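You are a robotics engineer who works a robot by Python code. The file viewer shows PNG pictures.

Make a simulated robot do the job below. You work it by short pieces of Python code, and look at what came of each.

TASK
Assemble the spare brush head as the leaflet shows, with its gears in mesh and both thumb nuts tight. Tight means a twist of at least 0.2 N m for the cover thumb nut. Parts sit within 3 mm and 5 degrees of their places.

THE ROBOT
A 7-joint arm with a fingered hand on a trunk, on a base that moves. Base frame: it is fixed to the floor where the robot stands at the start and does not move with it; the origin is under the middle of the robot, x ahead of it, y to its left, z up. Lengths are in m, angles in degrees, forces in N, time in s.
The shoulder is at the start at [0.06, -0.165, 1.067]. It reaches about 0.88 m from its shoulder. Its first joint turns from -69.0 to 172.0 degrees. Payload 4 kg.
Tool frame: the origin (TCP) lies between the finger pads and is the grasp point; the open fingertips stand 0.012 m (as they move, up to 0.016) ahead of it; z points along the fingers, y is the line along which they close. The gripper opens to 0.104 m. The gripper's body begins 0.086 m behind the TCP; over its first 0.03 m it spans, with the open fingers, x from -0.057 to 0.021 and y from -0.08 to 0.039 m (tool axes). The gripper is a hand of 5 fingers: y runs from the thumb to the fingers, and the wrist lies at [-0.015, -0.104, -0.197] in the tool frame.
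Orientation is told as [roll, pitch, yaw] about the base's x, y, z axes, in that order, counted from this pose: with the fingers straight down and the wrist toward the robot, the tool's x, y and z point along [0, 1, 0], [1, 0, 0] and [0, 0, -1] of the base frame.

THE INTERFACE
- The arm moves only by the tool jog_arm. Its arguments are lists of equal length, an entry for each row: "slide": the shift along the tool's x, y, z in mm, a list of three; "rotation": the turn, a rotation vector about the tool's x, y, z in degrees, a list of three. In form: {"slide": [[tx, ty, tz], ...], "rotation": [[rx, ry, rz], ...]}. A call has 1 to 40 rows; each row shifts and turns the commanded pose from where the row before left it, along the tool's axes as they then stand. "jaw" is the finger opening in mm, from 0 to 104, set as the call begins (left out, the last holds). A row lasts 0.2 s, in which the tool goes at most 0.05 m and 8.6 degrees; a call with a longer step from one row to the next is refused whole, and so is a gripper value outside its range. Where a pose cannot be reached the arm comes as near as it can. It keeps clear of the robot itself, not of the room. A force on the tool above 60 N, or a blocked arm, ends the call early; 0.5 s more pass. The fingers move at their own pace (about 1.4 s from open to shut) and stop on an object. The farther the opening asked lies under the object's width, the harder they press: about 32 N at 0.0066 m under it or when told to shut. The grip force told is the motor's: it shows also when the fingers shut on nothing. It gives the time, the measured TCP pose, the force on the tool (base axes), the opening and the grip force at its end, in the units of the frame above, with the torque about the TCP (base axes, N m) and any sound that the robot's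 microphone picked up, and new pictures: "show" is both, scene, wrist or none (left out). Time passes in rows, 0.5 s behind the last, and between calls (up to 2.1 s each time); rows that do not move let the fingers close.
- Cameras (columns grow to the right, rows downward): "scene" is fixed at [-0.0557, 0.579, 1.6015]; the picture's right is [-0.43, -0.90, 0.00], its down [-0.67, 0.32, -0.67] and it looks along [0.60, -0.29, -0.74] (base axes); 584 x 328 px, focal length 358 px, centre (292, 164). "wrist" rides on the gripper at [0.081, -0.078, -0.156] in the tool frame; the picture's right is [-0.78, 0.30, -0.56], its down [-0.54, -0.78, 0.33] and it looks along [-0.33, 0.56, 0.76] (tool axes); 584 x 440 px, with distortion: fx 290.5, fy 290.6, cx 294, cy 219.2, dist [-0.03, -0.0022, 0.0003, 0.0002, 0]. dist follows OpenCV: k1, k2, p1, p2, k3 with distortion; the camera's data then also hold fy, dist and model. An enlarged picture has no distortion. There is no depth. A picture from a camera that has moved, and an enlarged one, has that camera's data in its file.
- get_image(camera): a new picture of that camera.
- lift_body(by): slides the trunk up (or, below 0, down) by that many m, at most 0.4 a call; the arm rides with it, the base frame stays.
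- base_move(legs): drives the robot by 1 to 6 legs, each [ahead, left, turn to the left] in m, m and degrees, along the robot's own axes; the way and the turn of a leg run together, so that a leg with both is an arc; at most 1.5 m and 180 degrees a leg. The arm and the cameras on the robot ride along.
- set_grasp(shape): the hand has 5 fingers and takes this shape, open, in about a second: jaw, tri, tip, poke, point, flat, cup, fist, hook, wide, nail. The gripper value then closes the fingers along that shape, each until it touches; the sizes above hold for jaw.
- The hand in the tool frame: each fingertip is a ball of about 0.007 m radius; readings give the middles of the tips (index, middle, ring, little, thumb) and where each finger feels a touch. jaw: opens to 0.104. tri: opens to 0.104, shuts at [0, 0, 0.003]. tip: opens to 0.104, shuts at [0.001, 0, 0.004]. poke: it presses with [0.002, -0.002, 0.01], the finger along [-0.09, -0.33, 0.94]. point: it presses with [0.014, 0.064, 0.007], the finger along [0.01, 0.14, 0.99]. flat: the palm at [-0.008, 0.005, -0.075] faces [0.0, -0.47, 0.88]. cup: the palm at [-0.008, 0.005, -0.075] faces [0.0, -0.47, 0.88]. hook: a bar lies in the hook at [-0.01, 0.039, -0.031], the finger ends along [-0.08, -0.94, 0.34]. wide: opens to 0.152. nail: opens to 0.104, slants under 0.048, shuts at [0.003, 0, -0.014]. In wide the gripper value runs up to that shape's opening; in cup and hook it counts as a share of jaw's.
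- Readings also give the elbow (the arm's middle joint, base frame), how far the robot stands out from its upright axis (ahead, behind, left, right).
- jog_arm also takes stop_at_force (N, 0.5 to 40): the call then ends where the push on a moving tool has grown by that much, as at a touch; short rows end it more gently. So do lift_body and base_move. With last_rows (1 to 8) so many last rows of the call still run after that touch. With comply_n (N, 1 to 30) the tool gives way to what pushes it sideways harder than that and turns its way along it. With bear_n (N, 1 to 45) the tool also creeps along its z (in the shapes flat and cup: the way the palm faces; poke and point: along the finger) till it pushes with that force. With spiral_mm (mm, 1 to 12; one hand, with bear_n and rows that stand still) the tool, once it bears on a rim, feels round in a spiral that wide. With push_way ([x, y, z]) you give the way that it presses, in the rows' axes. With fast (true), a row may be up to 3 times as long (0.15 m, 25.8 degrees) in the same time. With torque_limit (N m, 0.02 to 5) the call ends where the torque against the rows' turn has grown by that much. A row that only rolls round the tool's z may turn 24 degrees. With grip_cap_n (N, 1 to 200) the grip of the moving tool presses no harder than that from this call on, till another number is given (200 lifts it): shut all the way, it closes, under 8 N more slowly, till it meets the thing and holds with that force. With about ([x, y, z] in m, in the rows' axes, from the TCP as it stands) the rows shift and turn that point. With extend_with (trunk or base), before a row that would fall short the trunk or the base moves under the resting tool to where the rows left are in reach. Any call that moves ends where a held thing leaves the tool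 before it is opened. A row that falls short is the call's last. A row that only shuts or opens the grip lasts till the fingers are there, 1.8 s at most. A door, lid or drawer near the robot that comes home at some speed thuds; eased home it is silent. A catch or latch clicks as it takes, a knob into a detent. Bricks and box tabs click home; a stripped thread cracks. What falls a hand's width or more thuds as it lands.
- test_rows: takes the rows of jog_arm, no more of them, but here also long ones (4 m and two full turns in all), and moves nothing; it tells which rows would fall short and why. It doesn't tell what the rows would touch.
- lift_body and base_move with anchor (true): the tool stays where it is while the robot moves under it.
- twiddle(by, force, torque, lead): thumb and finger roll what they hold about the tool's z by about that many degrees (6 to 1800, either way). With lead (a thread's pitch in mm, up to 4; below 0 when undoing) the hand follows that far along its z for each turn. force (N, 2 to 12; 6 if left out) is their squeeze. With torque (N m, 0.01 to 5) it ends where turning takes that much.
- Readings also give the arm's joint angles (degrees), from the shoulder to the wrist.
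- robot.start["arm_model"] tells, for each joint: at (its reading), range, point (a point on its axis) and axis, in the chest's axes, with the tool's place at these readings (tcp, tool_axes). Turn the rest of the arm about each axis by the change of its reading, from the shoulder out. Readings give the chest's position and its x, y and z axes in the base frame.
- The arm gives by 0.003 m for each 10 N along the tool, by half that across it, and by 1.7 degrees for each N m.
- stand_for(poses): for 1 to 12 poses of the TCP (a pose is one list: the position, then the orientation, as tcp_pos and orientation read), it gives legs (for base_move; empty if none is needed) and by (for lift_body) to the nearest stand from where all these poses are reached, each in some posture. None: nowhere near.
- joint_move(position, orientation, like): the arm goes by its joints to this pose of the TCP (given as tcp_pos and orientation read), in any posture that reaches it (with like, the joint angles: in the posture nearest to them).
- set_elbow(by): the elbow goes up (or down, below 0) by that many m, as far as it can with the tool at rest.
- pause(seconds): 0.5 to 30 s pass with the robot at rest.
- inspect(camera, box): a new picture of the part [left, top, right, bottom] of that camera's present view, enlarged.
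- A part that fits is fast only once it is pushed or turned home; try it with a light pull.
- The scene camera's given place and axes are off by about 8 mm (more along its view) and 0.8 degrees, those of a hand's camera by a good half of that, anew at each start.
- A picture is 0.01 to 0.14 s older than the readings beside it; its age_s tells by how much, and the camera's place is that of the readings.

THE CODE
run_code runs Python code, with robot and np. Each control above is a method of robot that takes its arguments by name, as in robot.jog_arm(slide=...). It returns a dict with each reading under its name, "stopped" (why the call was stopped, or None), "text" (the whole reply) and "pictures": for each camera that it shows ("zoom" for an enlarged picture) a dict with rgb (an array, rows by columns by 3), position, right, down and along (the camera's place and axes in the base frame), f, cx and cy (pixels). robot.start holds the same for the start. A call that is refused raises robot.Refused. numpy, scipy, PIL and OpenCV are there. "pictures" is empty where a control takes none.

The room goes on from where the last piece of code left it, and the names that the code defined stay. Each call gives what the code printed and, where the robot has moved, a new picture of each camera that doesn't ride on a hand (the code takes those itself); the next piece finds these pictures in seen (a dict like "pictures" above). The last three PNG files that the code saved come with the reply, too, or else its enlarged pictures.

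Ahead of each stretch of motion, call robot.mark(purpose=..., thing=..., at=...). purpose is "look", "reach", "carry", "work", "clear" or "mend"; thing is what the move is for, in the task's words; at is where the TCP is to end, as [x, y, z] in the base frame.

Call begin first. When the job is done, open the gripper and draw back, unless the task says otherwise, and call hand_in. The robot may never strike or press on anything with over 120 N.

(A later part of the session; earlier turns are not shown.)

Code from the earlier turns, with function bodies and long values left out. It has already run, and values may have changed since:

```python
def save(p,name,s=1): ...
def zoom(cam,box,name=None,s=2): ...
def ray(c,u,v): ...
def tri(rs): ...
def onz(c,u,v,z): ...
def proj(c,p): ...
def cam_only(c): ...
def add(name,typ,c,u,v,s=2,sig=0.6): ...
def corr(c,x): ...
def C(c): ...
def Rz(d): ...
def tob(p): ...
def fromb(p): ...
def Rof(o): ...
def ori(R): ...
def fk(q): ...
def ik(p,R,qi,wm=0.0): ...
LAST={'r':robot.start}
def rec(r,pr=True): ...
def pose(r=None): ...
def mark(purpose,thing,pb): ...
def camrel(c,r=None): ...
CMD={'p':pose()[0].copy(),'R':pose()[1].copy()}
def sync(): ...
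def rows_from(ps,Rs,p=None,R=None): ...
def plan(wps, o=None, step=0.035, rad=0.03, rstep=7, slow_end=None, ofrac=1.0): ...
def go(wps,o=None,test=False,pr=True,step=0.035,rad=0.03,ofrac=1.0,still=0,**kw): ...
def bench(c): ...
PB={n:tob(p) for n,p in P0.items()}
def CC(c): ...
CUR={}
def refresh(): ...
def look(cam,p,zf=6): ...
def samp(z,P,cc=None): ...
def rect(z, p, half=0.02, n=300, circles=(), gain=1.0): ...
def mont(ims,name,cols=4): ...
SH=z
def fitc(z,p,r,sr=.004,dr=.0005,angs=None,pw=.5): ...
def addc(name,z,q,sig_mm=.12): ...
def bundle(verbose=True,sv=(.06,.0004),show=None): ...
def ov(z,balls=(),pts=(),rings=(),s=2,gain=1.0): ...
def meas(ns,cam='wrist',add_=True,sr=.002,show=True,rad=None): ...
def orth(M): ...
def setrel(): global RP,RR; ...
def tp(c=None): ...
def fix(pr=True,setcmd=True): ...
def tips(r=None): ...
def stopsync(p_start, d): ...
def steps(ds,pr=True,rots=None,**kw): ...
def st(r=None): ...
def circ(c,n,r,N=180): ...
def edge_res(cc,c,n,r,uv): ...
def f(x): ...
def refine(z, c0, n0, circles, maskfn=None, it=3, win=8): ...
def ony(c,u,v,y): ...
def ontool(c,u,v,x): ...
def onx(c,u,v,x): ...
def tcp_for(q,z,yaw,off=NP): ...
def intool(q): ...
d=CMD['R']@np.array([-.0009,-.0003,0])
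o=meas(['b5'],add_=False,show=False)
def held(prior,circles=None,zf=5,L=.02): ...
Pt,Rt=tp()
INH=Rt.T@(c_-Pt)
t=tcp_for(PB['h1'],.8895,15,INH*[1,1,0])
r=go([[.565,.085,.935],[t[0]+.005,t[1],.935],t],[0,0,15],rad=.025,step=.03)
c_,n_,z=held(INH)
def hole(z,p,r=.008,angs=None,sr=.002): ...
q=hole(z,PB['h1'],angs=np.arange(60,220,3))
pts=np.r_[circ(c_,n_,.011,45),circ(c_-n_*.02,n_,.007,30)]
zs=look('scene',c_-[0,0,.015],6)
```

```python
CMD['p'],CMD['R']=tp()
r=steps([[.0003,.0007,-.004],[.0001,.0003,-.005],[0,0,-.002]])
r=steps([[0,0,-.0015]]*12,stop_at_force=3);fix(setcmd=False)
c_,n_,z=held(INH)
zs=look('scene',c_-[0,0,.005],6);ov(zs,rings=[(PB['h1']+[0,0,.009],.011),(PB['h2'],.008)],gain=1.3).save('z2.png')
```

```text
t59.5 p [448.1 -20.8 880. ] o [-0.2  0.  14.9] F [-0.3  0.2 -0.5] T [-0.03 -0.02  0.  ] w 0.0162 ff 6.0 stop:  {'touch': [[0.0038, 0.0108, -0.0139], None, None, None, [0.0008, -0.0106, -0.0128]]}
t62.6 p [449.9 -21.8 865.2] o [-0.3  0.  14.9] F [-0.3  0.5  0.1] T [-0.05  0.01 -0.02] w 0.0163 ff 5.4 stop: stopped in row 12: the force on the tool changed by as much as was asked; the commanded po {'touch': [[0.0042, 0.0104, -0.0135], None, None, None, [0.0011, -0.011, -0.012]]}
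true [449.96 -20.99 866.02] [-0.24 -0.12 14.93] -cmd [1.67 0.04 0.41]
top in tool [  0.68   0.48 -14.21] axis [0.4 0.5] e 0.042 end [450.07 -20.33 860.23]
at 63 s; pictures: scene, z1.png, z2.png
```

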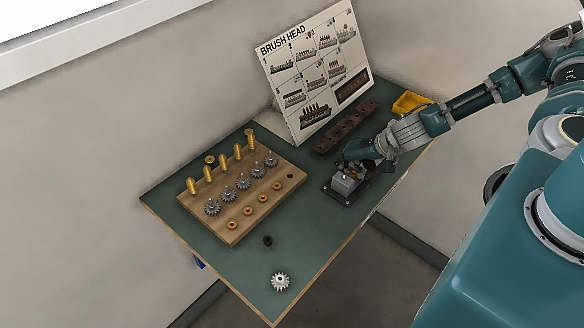

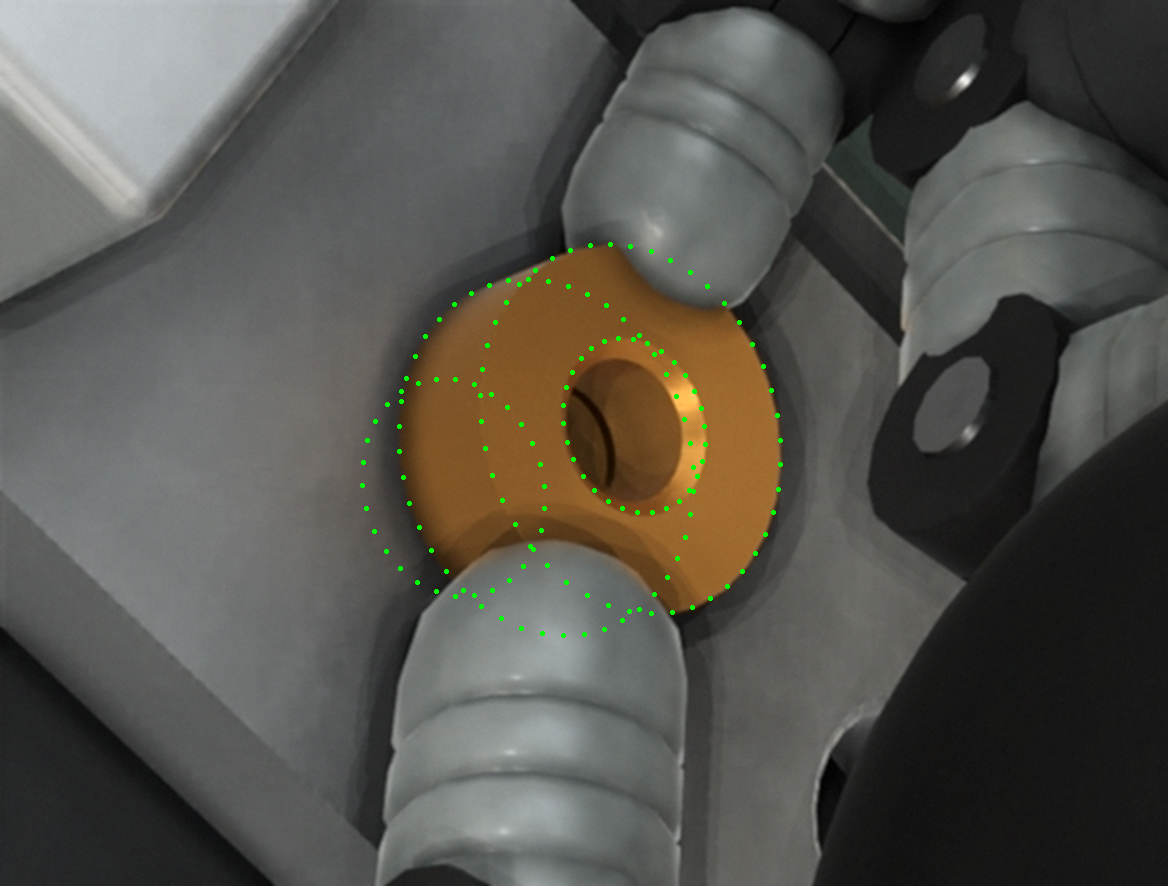

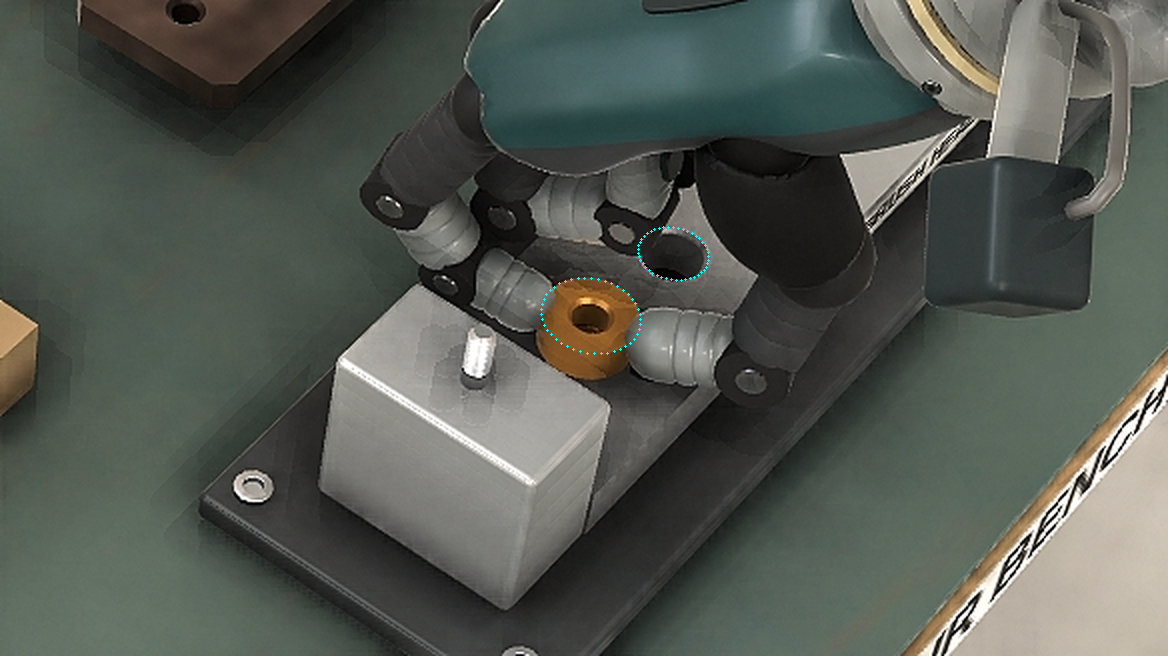

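```python
def go(wps,o=None,test=False,pr=True,step=0.035,rad=0.03,ofrac=1.0,still=0,pre=0,**kw):
    ps,Rs=plan(wps,o,step,rad,ofrac=ofrac);sl,ro=rows_from(ps,Rs)
    sl=[[0,0,0]]*pre+sl+[[0,0,0]]*still;ro=[[0,0,0]]*pre+ro+[[0,0,0]]*still
    if test: return robot.test_rows(slide=sl,rotation=ro)['text']
    r=rec(robot.jog_arm(slide=sl,rotation=ro,**kw),pr)
    if r['stopped']: sync()
    else: CMD['p'],CMD['R']=ps[-1].copy(),Rs[-1].copy()
    return r
def avgpose():
    p1,R1=tp();p2,R2=pose();return (p1+p2)/2,orth(R1*2+R2)
def release(thing,jaw,up=.012):
    mark('clear',thing,CMD['p']+[0,0,up])
    return steps([[0,0,0],[0,0,.0005],[0,0,up*.3],[0,0,up*.7]],jaw=jaw)
def hoverB(n,yaw=15,zsafe=.935):
    t=tcp_for(PB[n],.887,yaw);mark('reach','bushing',[t[0],t[1],.865]);p=CMD['p']
    r=go([[p[0],p[1],zsafe],[t[0]-.01,t[1]-.01,zsafe],t],[0,0,yaw],rad=.025,step=.04,jaw=34,pre=2)
    fix(setcmd=False);o=meas([n],add_=False,show=False);print('in tool',intool(o[n]));return o[n]
CMD['p'],CMD['R']=avgpose()
q=hoverB('b4')
z=look('scene',PB['h1'],6);ov(z,rings=[(PB['h1']+[0,0,.009],.011)],gain=1.2).save('z2.png')
z=look('wrist',q,4);ov(z,rings=[(q,.011)],gain=1.3).save('z1.png')
```

```text
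t66.4 p [573.7 143.9 886.2] o [ 0.   0.2 14.9] F [0.3 1.  0.3] T [ 0.02 -0.02  0.  ] w 0.0337 ff 0.1 stop:  {}
true [573.92 144.36 887.06] [-0.07  0.2  15.03] -cmd [-0.99 -0.22  0.06]
b4 [0.37 0.52 0.  ] 10.97 0.283
in tool [1.77 0.53 6.63]
at 66 s; pictures: scene, z2.png, z1.png
```

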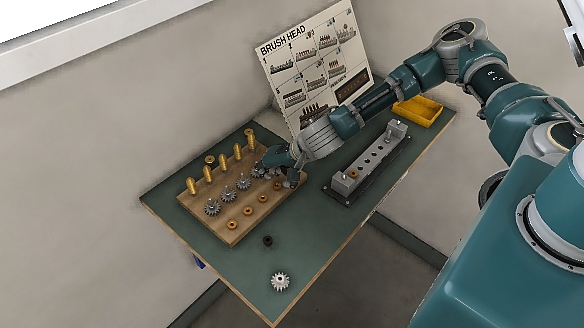

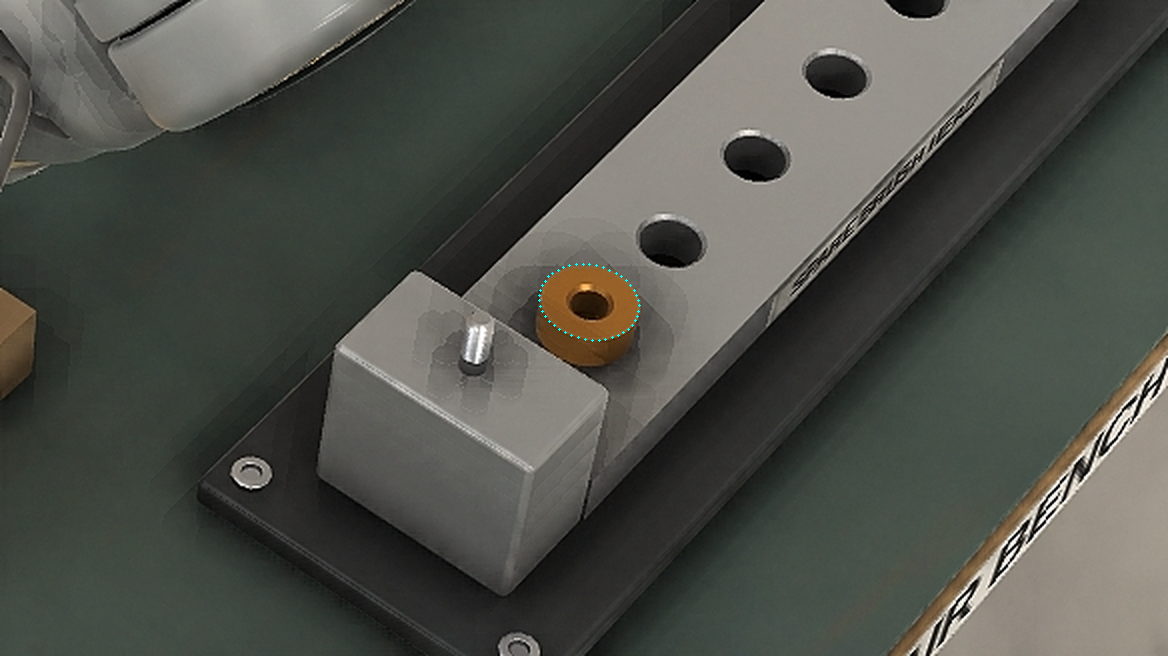

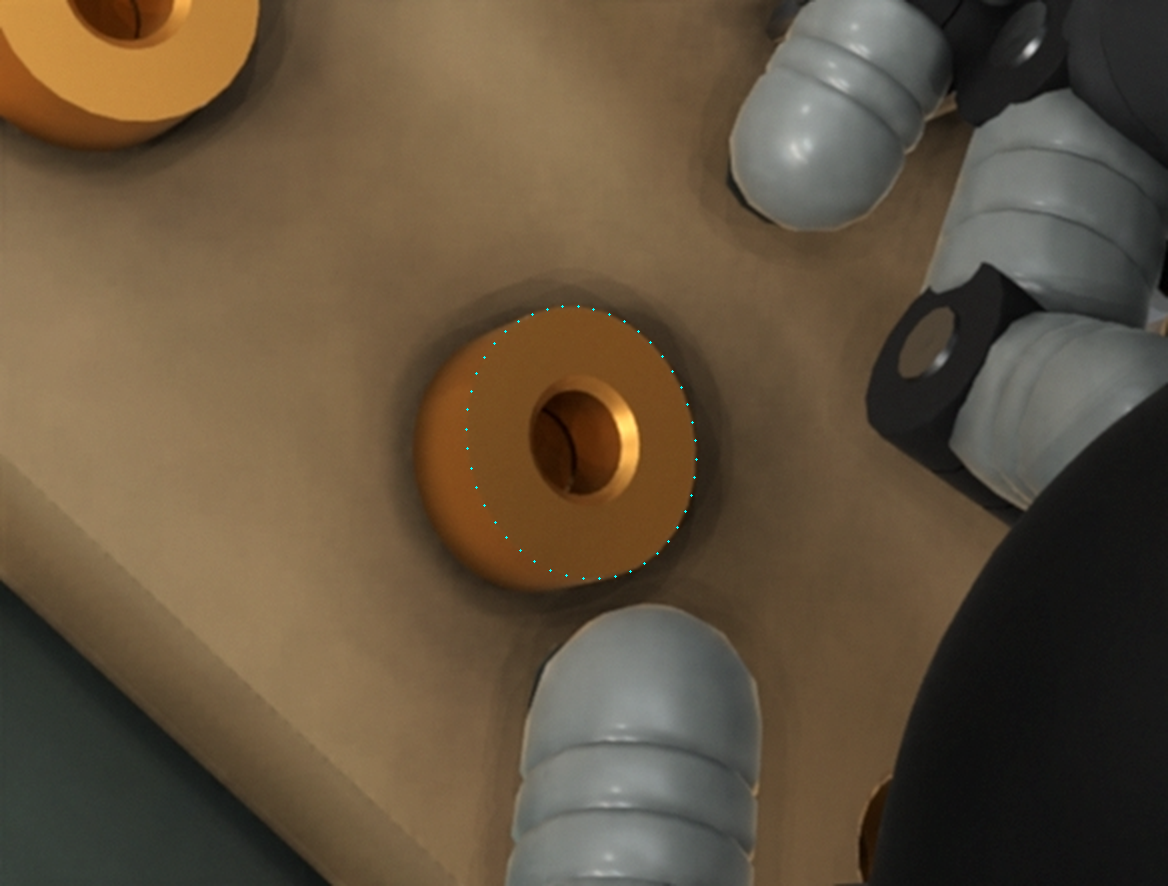

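```python
NP=np.array([.0013,-.0003,0])
def gripB(q,yaw=15):
    CMD['p'],CMD['R']=tp()
    t=tcp_for(q,.868,yaw);go([t],[0,0,yaw],pr=False)
    r=steps([[0,0,-.0008]]*8,stop_at_force=2)
    r=steps([[0,0,0]]*3,jaw=0,grip_cap_n=6,bear_n=2);fix()
    return r
def carryB(h,yaw=15,zsafe=.935):
    INH=np.array([.001,.0002,-.0146]);t=tcp_for(PB[h],.8895,yaw,INH*[1,1,0]);p=CMD['p'].copy()
    mark('carry','bushing',[t[0],t[1],.866])
    steps([[0,0,d] for d in(.002,.005,.008,.006)],pr=False);fix(setcmd=False,pr=False)
    c_,n_,z=held(INH)
    if np.degrees(np.arccos(n_[2]))>4 or not .0145<LAST['r']['gripper_width']<.019: print('CHECK GRIP');return
    go([[p[0],p[1],zsafe],[t[0]+.005,t[1],zsafe],t],[0,0,yaw],rad=.025,step=.035,ofrac=.8);fix(setcmd=False)
    return aimB(h,yaw)
def aimB(h,yaw):
    c_,n_,z=held(np.array([.001,.0002,-.0146]));q=hole(z,PB[h],angs=np.arange(45,205,3)+yaw)
    Pt,Rt=tp();o_,d_=ray(CC(z),*proj(CC(z),c_));c2=o_+d_*(Pt[2]+.0145-o_[2])/d_[2]
    dw=(q-(c2-n_*.02))[:2]
    ov(z,pts=np.r_[circ(c_,n_,.011,45),circ(c_-n_*.02,n_,.007,30)],rings=[(q,.008)],gain=1.4).save('z1.png')
    zs=look('scene',c_-[0,0,.015],6);zt_=avgpose()[0][2]+.0145;qs,r_,s_=fitc(zs,np.r_[c2[:2],zt_],.011,sr=.002,dr=.00005);ds=(PB[h]-(qs-n_*.02))[:2]
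    ov(zs,rings=[(qs,.011),(PB[h],.008)],gain=1.3).save('z2.png');print('wrist d',dw*1000,'scene d',ds*1000,round(s_,2))
    return dw,ds
gripB(q);res=carryB('h2')
```

```text
t68.7 p [575.6 145.7 865.2] o [ 0.2 -0.1 15. ] F [-0.6  0.4  1. ] T [ 0.01 -0.02 -0.03] w 0.0338 ff 0.0 stop: stopped in row 4: the force on the tool changed by as much as was asked; the commanded pos {'touch': [[0.0048, 0.0204, -0.006], None, None, None, None]}
t70.9 p [575.1 145.9 865. ] o [ 0.2 -0.2 15. ] F [-1.  -1.   2.3] T [ 0.01  0.03 -0.03] w 0.0157 ff 5.7 stop:  {'mean force': [-0.43, -1.13, 3.02], 'touch': [[0.0046, 0.01, -0.0124], None, None, None, [0.0014, -0.0103, -0.0118]]}
true [574.6  144.87 865.75] [ 0.25 -0.13 14.99] -cmd [-0.68 -0.23  0.15]
top in tool [  0.55   0.03 -13.66] axis [-0.5  0.8] e 0.045 end [573.99 145.38 879.55]
t75.0 p [449.6 -55.1 889.2] o [ 0.   0.2 15. ] F [-0.4  0.2 -0.5] T [0.   0.   0.02] w 0.0153 ff 6.6 stop:  {'touch': [[0.0032, 0.0095, -0.0117], None, None, None, [0.0015, -0.0105, -0.0124]]}
true [449.42 -54.5  890.05] [ 0.04  0.24 14.98] -cmd [0.45 1.51 0.55]
top in tool [  0.41  -0.04 -13.68] axis [-0.5  0.1] e 0.056 end [449.51 -54.13 883.73]
hole [448.93 -55.27 871.55] 7.94 0.483
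wrist d [-0.0544 -1.4807] scene d [-0.2627 -0.8771] 0.19
at 75 s; pictures: scene, z1.png, z2.png
```

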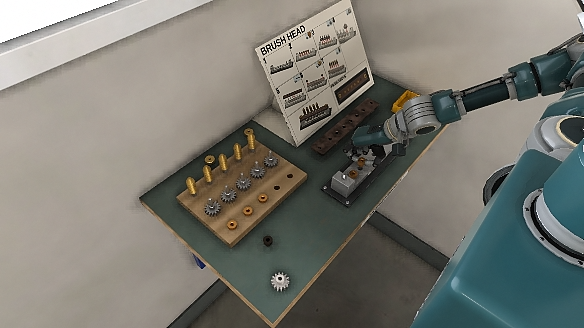

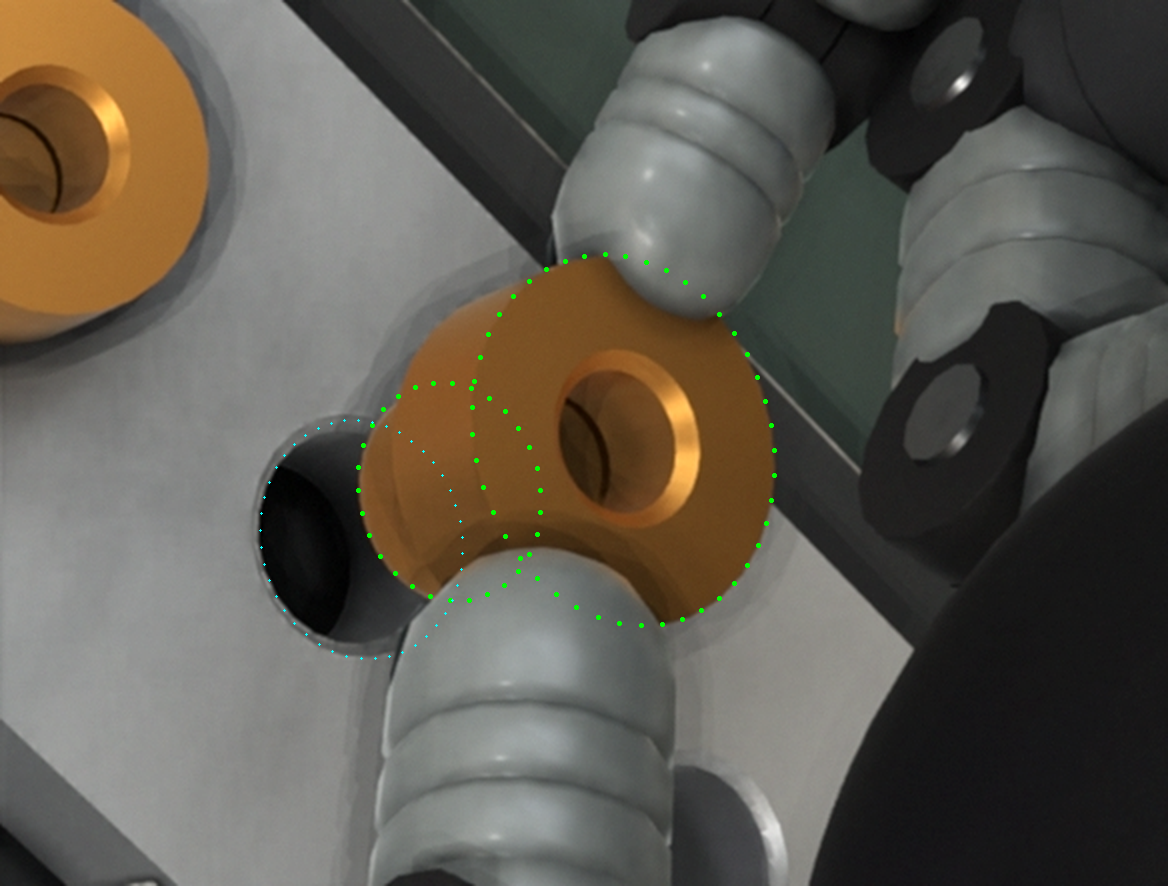

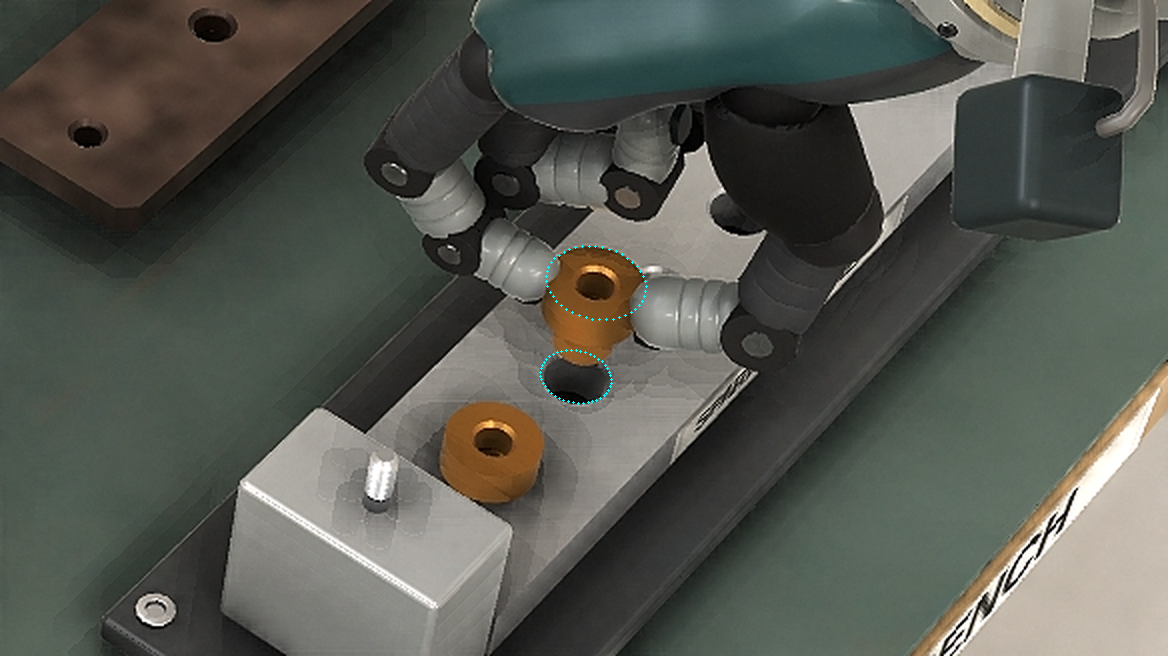

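```python
def insertB(res):
    d=(res[0]+res[1])/2;CMD['p'],CMD['R']=avgpose();h=CMD['p'][2]-.8795
    steps([[d[0]*.7,d[1]*.7,-h*.35],[d[0]*.3,d[1]*.3,-h*.45],[0,0,-h*.2]],pr=False)
    r=steps([[0,0,-.002]]*6+[[0,0,-.001]]*5,stop_at_force=3);fix(setcmd=False)
    CMD['p'],CMD['R']=avgpose();ok=CMD['p'][2]<.8675
    print('seated' if ok else 'NOT SEATED');return ok
if insertB(res):
    q=hoverB('b3');gripB(q);res=carryB('h3')
```

```text
t78.6 p [449.9 -57.  864.5] o [-0.1  0.2 15. ] F [0.9 0.1 0.9] T [ 0.01 -0.01 -0.02] w 0.0157 ff 6.5 stop: stopped in row 11: the force on the tool changed by as much as was asked; the commanded po {'touch': [[0.0035, 0.0095, -0.0106], None, None, None, [0.0005, -0.0109, -0.0122]]}
true [449.5  -56.26 865.65] [-0.01  0.14 14.91] -cmd [ 0.16 -0.31  0.57]
seated
t83.2 p [573.5 196.9 884.8] o [-0.1 -0.2 14.9] F [ 0.8 -0.4  0.9] T [-0.02 -0.   -0.02] w 0.0349 ff 0.0 stop:  {}
true [573.7  196.53 886.84] [-0.29 -0.22 15.04] -cmd [-1.19 -0.05 -0.16]
b3 [-0.78  0.22  0.  ] 10.93 0.295
in tool [ 1.59 -0.56  6.41]
t85.9 p [575.2 197.6 866.1] o [ 0.3  0.1 15. ] F [-0.9  0.3  1.2] T [ 0.02 -0.03  0.  ] w 0.0336 ff 0.1 stop: stopped in row 7: the force on the tool changed by as much as was asked; the commanded pos {'touch': [[0.0048, 0.0197, -0.0065], None, None, None, None]}
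t88.4 p [574.7 197.5 865.6] o [ 0.3  0.1 15. ] F [-1.4  0.1  2.1] T [0.02 0.   0.01] w 0.0156 ff 5.7 stop:  {'mean force': [-0.73, -0.02, 2.54], 'touch': [[0.0042, 0.0113, -0.0112], None, None, None, [0.0011, -0.0114, -0.0119]]}
true [573.73 195.49 865.32] [ 0.41  0.1  15.01] -cmd [-0.38 -1.31 -0.76]
top in tool [  1.39  -0.16 -14.05] axis [ 0.8 -1.3] e 0.048 end [573.95 199.33 879.52]
t93.9 p [449.7 -90.2 888.9] o [-0.2  0.3 15. ] F [-0.3  0.5  0.1] T [0.04 0.01 0.01] w 0.0155 ff 5.9 stop:  {'touch': [[0.003, 0.0101, -0.0132], None, None, None, [0.0009, -0.0114, -0.0116]]}
true [450.63 -90.5  887.89] [-0.19  0.23 14.96] -cmd [ 1.55  0.43 -1.61]
top in tool [  0.71   0.29 -13.54] axis [1.1 0.5] e 0.055 end [450.37 -89.87 881.42]
hole [449.06 -90.31 871.53] 7.94 0.487
wrist d [-0.6877 -0.8456] scene d [-0.3586  0.0616] 0.2
at 94 s; pictures: scene, z1.png, z2.png
```

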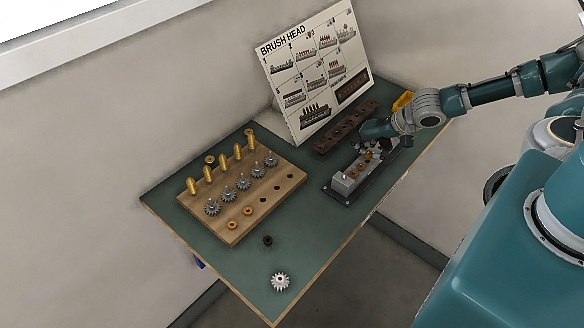

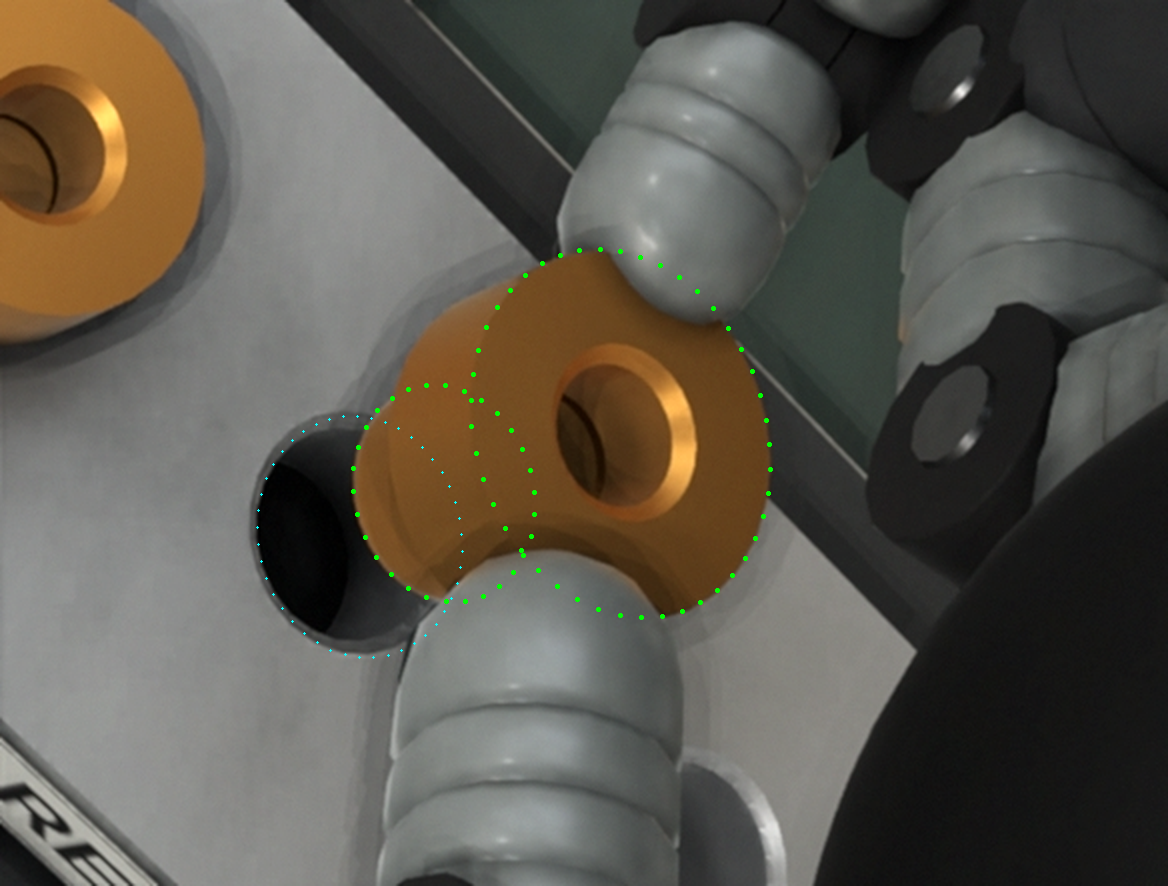

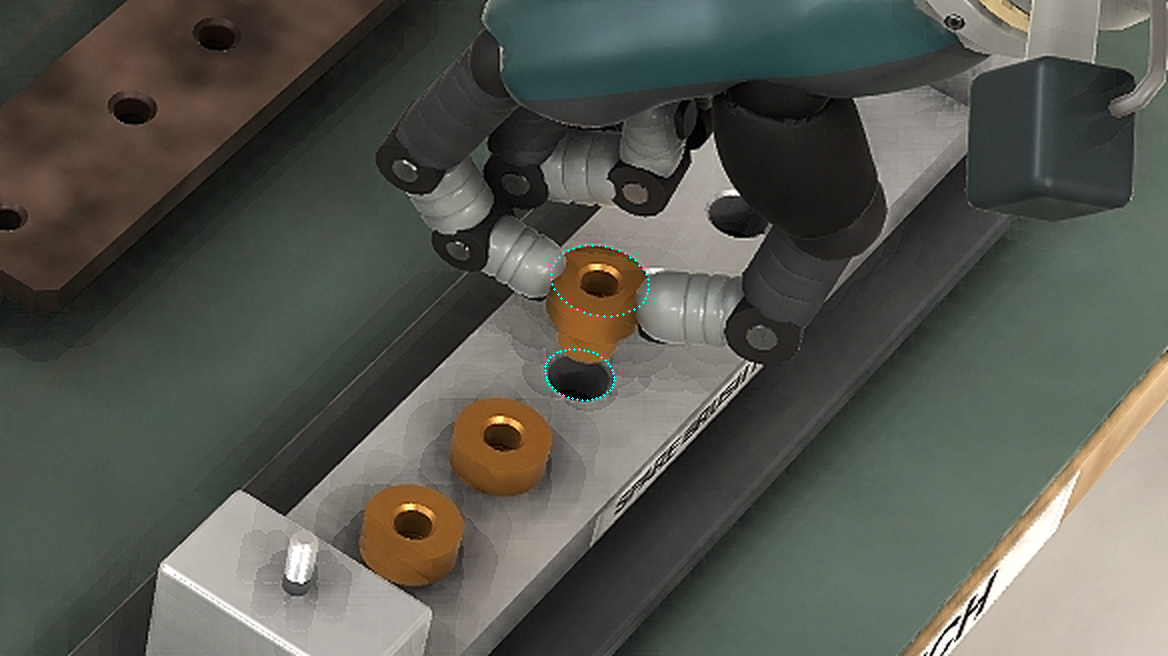

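```python
print('bench right corner',onz(CC(SH),555,80,.851),'elbow',tob(LAST['r']['elbow']),LAST['r']['joint angles'])
if insertB(res):
    q=hoverB('b2');gripB(q);res=carryB('h4')
print('elbow',tob(LAST['r']['elbow']),LAST['r']['joint angles'])
```

```text
bench right corner [ 0.3564 -0.4868  0.851 ] elbow [ 0.1085 -0.2244  1.2706] [76.6, 93.0, -114.0, 113.7, 54.1, -20.8, 27.1]
t97.7 p [450.9 -89.7 866.5] o [-0.2  0.3 15. ] F [-0.4 -1.5  1.3] T [-0.01  0.06 -0.02] w 0.0154 ff 5.8 stop: stopped in row 11: the force on the tool changed by as much as was asked; the commanded po {'touch': [[0.0027, 0.0093, -0.0124], None, None, None, [0.0013, -0.011, -0.0126]]}
true [449.66 -89.23 866.99] [-0.23  0.26 15.03] -cmd [-0.01  1.49  0.25]
seated
t102.7 p [573.7 248.7 886.1] o [ 0.3 -0.2 15.1] F [ 0.   0.3 -0.5] T [-0.02  0.04  0.  ] w 0.0339 ff 0.1 stop:  {}
true [574.4  248.59 886.58] [ 0.12 -0.1  15.02] -cmd [-0.41  0.02 -0.42]
b2 [-0.79  0.05  0.  ] 10.9 0.311
in tool [ 1.51 -1.37  6.14]
t105.2 p [575.6 249.4 865. ] o [ 0.3 -0.1 15.1] F [-0.1 -0.5  1.3] T [-0.02 -0.01  0.01] w 0.0339 ff 0.1 stop: stopped in row 5: the force on the tool changed by as much as was asked; the commanded pos {}
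t107.6 p [575.6 249.7 864.7] o [ 0.3 -0.2 15.1] F [-0.9 -0.9  2. ] T [-0.01  0.01  0.  ] w 0.0156 ff 6.0 stop:  {'mean force': [-0.85, -0.19, 2.99], 'touch': [[0.0049, 0.0101, -0.0118], None, None, None, [0.0014, -0.0108, -0.0119]]}
true [574.02 250.18 866.44] [ 0.15 -0.17 15.09] -cmd [-0.01  1.56  0.59]
top in tool [  0.7   -0.18 -13.61] axis [ 0.2 -1.2] e 0.048 end [572.85 250.65 877.94]
t113.0 p [ 447.8 -128.8  890.1] o [-0.4  0.1 15.1] F [-0.1  0.1 -0.6] T [-0.01  0.01 -0.04] w 0.0151 ff 6.2 stop:  {'touch': [[0.0041, 0.0097, -0.0118], None, None, None, [0.0011, -0.0113, -0.013]]}
true [ 448.43 -127.7   889.7 ] [-0.47  0.07 15.1 ] -cmd [-0.64 -1.85  0.2 ]
top in tool [  0.5   -0.17 -13.41] axis [-0.4 -1.3] e 0.044 end [ 448.28 -126.69  883.1 ]
hole [ 449.29 -124.27  871.56] 7.94 0.474
wrist d [1.7177 1.9476] scene d [1.1411 1.8042] 0.16
elbow [ 0.1021 -0.2259  1.2878] [69.2, 94.4, -107.6, 108.3, 69.7, -16.7, 9.9]
at 113 s; pictures: scene, z1.png, z2.png
```

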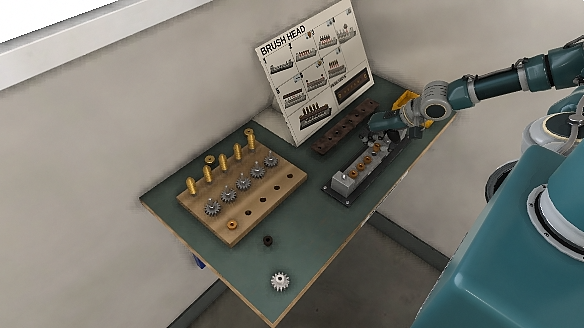

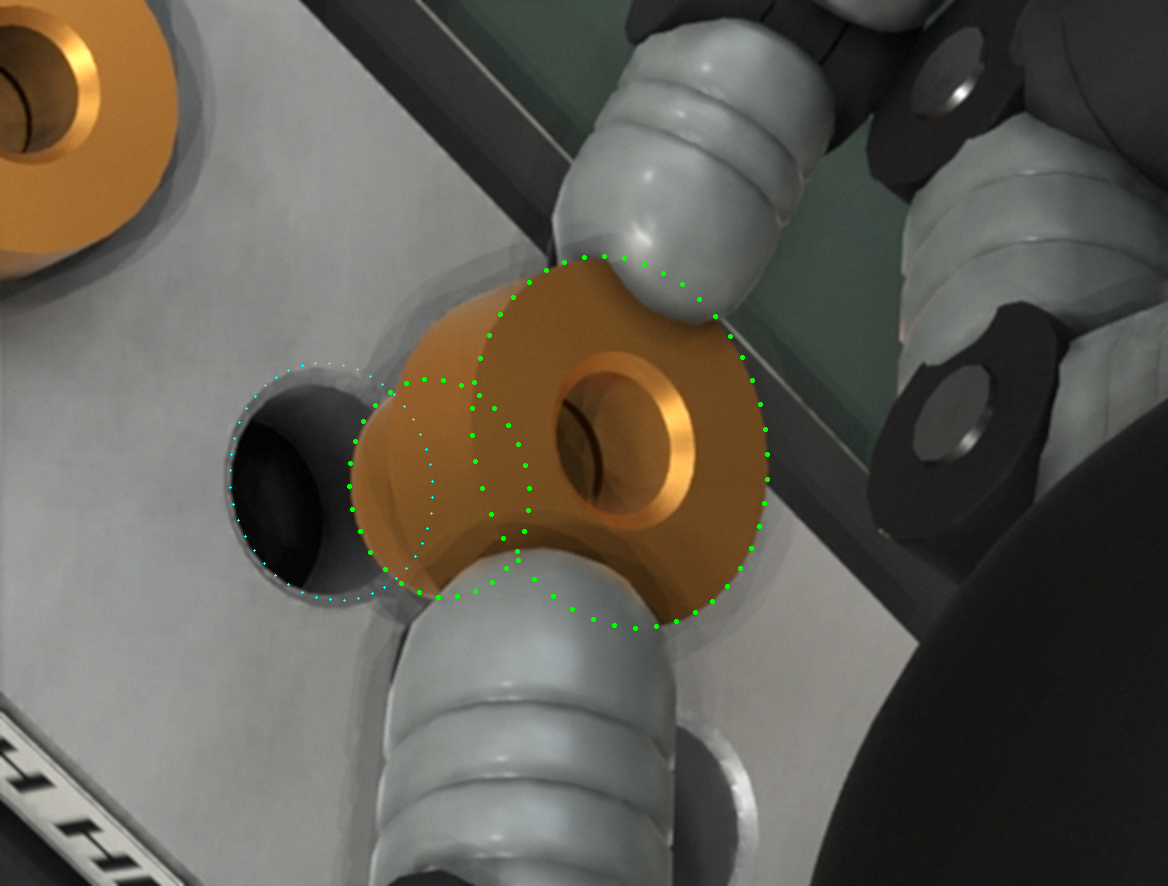

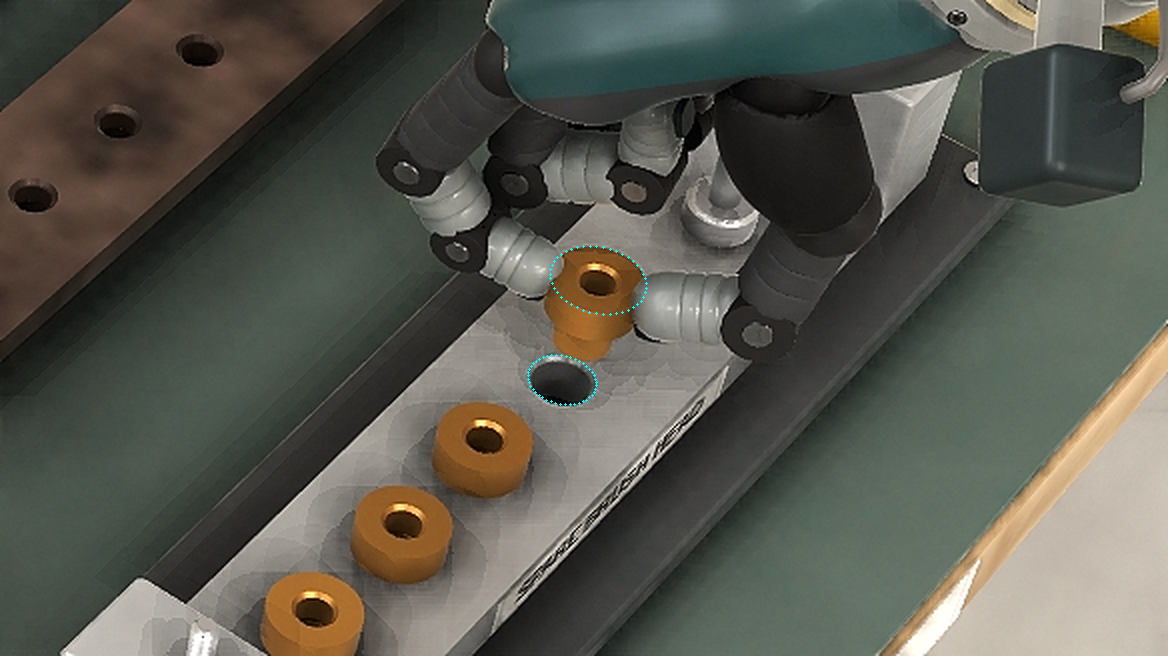

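```python
if insertB(res):
    q=hoverB('b1');gripB(q)
    t=tcp_for(PB['h5'],.8895,42);p=CMD['p']
    print(go([[p[0],p[1],.935],[t[0]+.005,t[1],.935],t],[0,0,42],test=True,ofrac=.8))
    res=carryB('h5',42)
print('elbow',tob(LAST['r']['elbow']),LAST['r']['joint angles'])
```

```text
t116.6 p [ 450.5 -126.7  865.1] o [-0.4  0.2 15.1] F [-0.4 -0.  -0.4] T [ 0.05 -0.01  0.  ] w 0.0155 ff 6.1 stop: stopped in row 11: the force on the tool changed by as much as was asked; the commanded po {'touch': [[0.003, 0.0102, -0.0122], None, None, None, [0.0017, -0.0111, -0.0131]]}
true [ 449.55 -126.14  865.86] [-0.42  0.11 15.06] -cmd [0.02 0.23 0.38]
seated
t122.2 p [574.9 301.3 888.9] o [ 0.  -0.1 15. ] F [-0.1  0.  -0.7] T [ 0.01 -0.02  0.03] w 0.0345 ff 0.1 stop:  {}
true [574.98 301.32 889.23] [-0.05 -0.17 15.09] -cmd [0.27 0.78 2.23]
b1 [-1.77  0.86  0.  ] 10.85 0.304
in tool [ 2.02 -2.97  8.77]
t124.8 p [574.4 302.5 864.6] o [ 0.  -0.2 15. ] F [-0.5  0.   1.8] T [ 0.01 -0.04 -0.03] w 0.0341 ff 0.0 stop: stopped in row 5: the force on the tool changed by as much as was asked; the commanded pos {'touch': [[0.0055, 0.019, -0.0074], None, None, None, None]}
t127.2 p [574.3 302.5 864.7] o [ 0.  -0.1 15. ] F [-0.4 -0.1  1.4] T [ 0.01 -0.01  0.02] w 0.0153 ff 6.0 stop:  {'mean force': [-0.06, -0.51, 3.41], 'touch': [[0.0038, 0.0115, -0.0125], None, None, None, [0.0009, -0.0105, -0.0115]]}
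true [573.69 301.07 866.87] [-0.05 -0.14 15.05] -cmd [ 0.74 -0.33  1.21]
every row is in reach
fingertips at the last pose, as now bent (base frame): [[0.479, 0.045, 0.9], [0.482, 0.023, 0.944], [0.495, 0.014, 0.95], [0.505, 0.008, 0.956], [0.465, 0.016, 0.901]]
top in tool [  0.46  -0.13 -13.77] axis [ 0.1 -0.4] e 0.047 end [573.7  301.79 880.58]
t133.7 p [ 447.6 -159.9  886.5] o [ 0.3  0.1 41.7] F [-0.1 -0.6 -0.1] T [0.04 0.02 0.  ] w 0.0153 ff 5.8 stop:  {'touch': [[0.003, 0.0099, -0.013], None, None, None, [0.0013, -0.0114, -0.0129]]}
true [ 447.7  -160.11  886.99] [ 0.21 -0.04 41.63] -cmd [-1.91  0.5  -2.51]
top in tool [  0.44  -0.18 -13.63] axis [ 0.7 -0.5] e 0.054 end [ 447.05 -159.78  880.61]
hole [ 450.55 -160.    871.53] 7.94 0.504
wrist d [ 4.1679 -0.2964] scene d [ 3.3622 -1.4935] 0.13
elbow [ 0.1215 -0.2241  1.2792] [71.0, 90.8, -107.7, 91.7, 135.4, -32.2, -75.4]
at 134 s; pictures: scene, z1.png, z2.png
```

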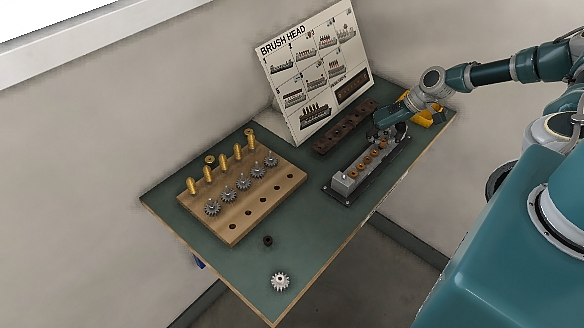

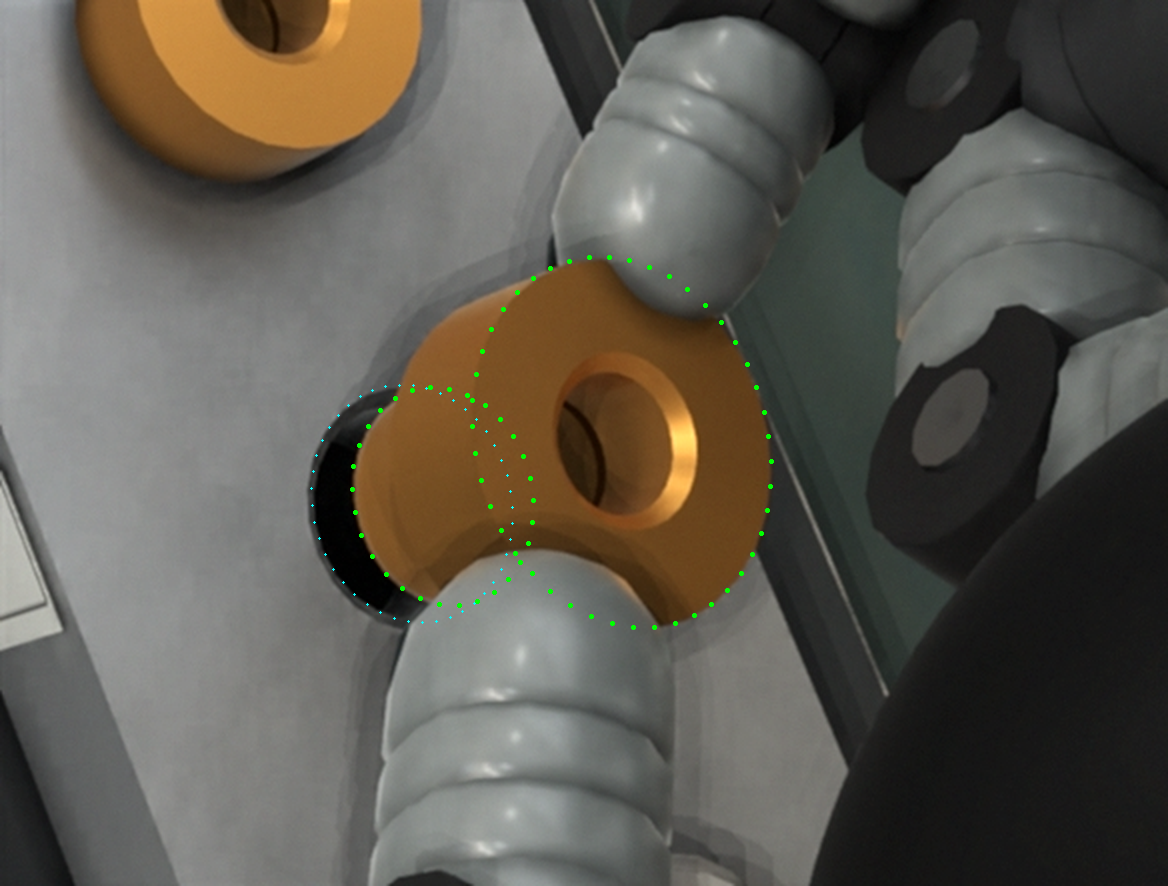

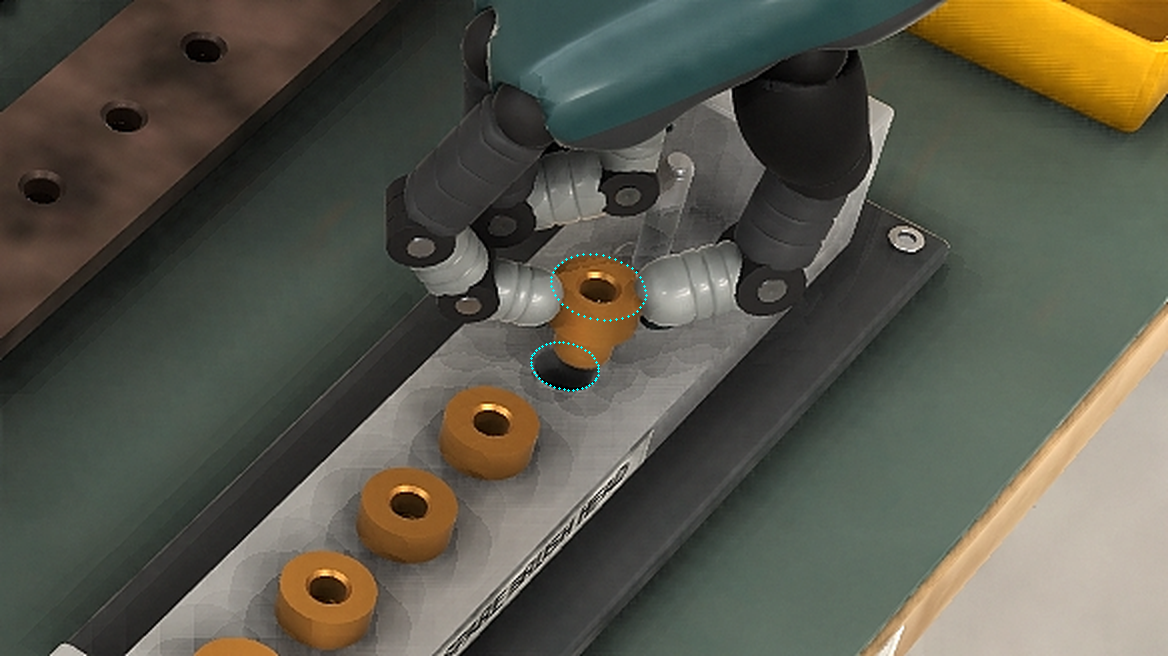

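```python
d=np.array([.0029,-.0002]);CMD['p'],CMD['R']=avgpose()
steps([[d[0]*.7,d[1]*.7,-.002],[d[0]*.3,d[1]*.3,-.003],[0,0,-.001]],pr=False)
r=steps([[0,0,-.002]]*6+[[0,0,-.001]]*6,stop_at_force=3);fix(setcmd=False)
c_,n_,z=held(np.array([.001,.0002,-.0146]))
zs=look('scene',PB['h5'],6);ov(zs,rings=[(PB['h%d'%i]+[0,0,.009],.011) for i in(2,3,4,5)],gain=1.3).save('z2.png')
```

```text
t137.5 p [ 450.9 -159.3  864.7] o [ 0.2  0.1 41.7] F [0.6 0.5 1.8] T [-0.03  0.01  0.  ] w 0.0166 ff 6.3 stop: stopped in row 11: the force on the tool changed by as much as was asked; the commanded po {'touch': [[0.0043, 0.0103, -0.0122], None, None, None, [0.0023, -0.0112, -0.0103]]}
true [ 450.03 -159.58  864.98] [ 0.29  0.17 41.65] -cmd [-0.53  0.61  0.14]
top in tool [  0.75  -0.07 -14.56] axis [0.8 0.5] e 0.04 end [ 449.28 -159.28  859.54]
at 138 s; pictures: scene, z1.png, z2.png
```

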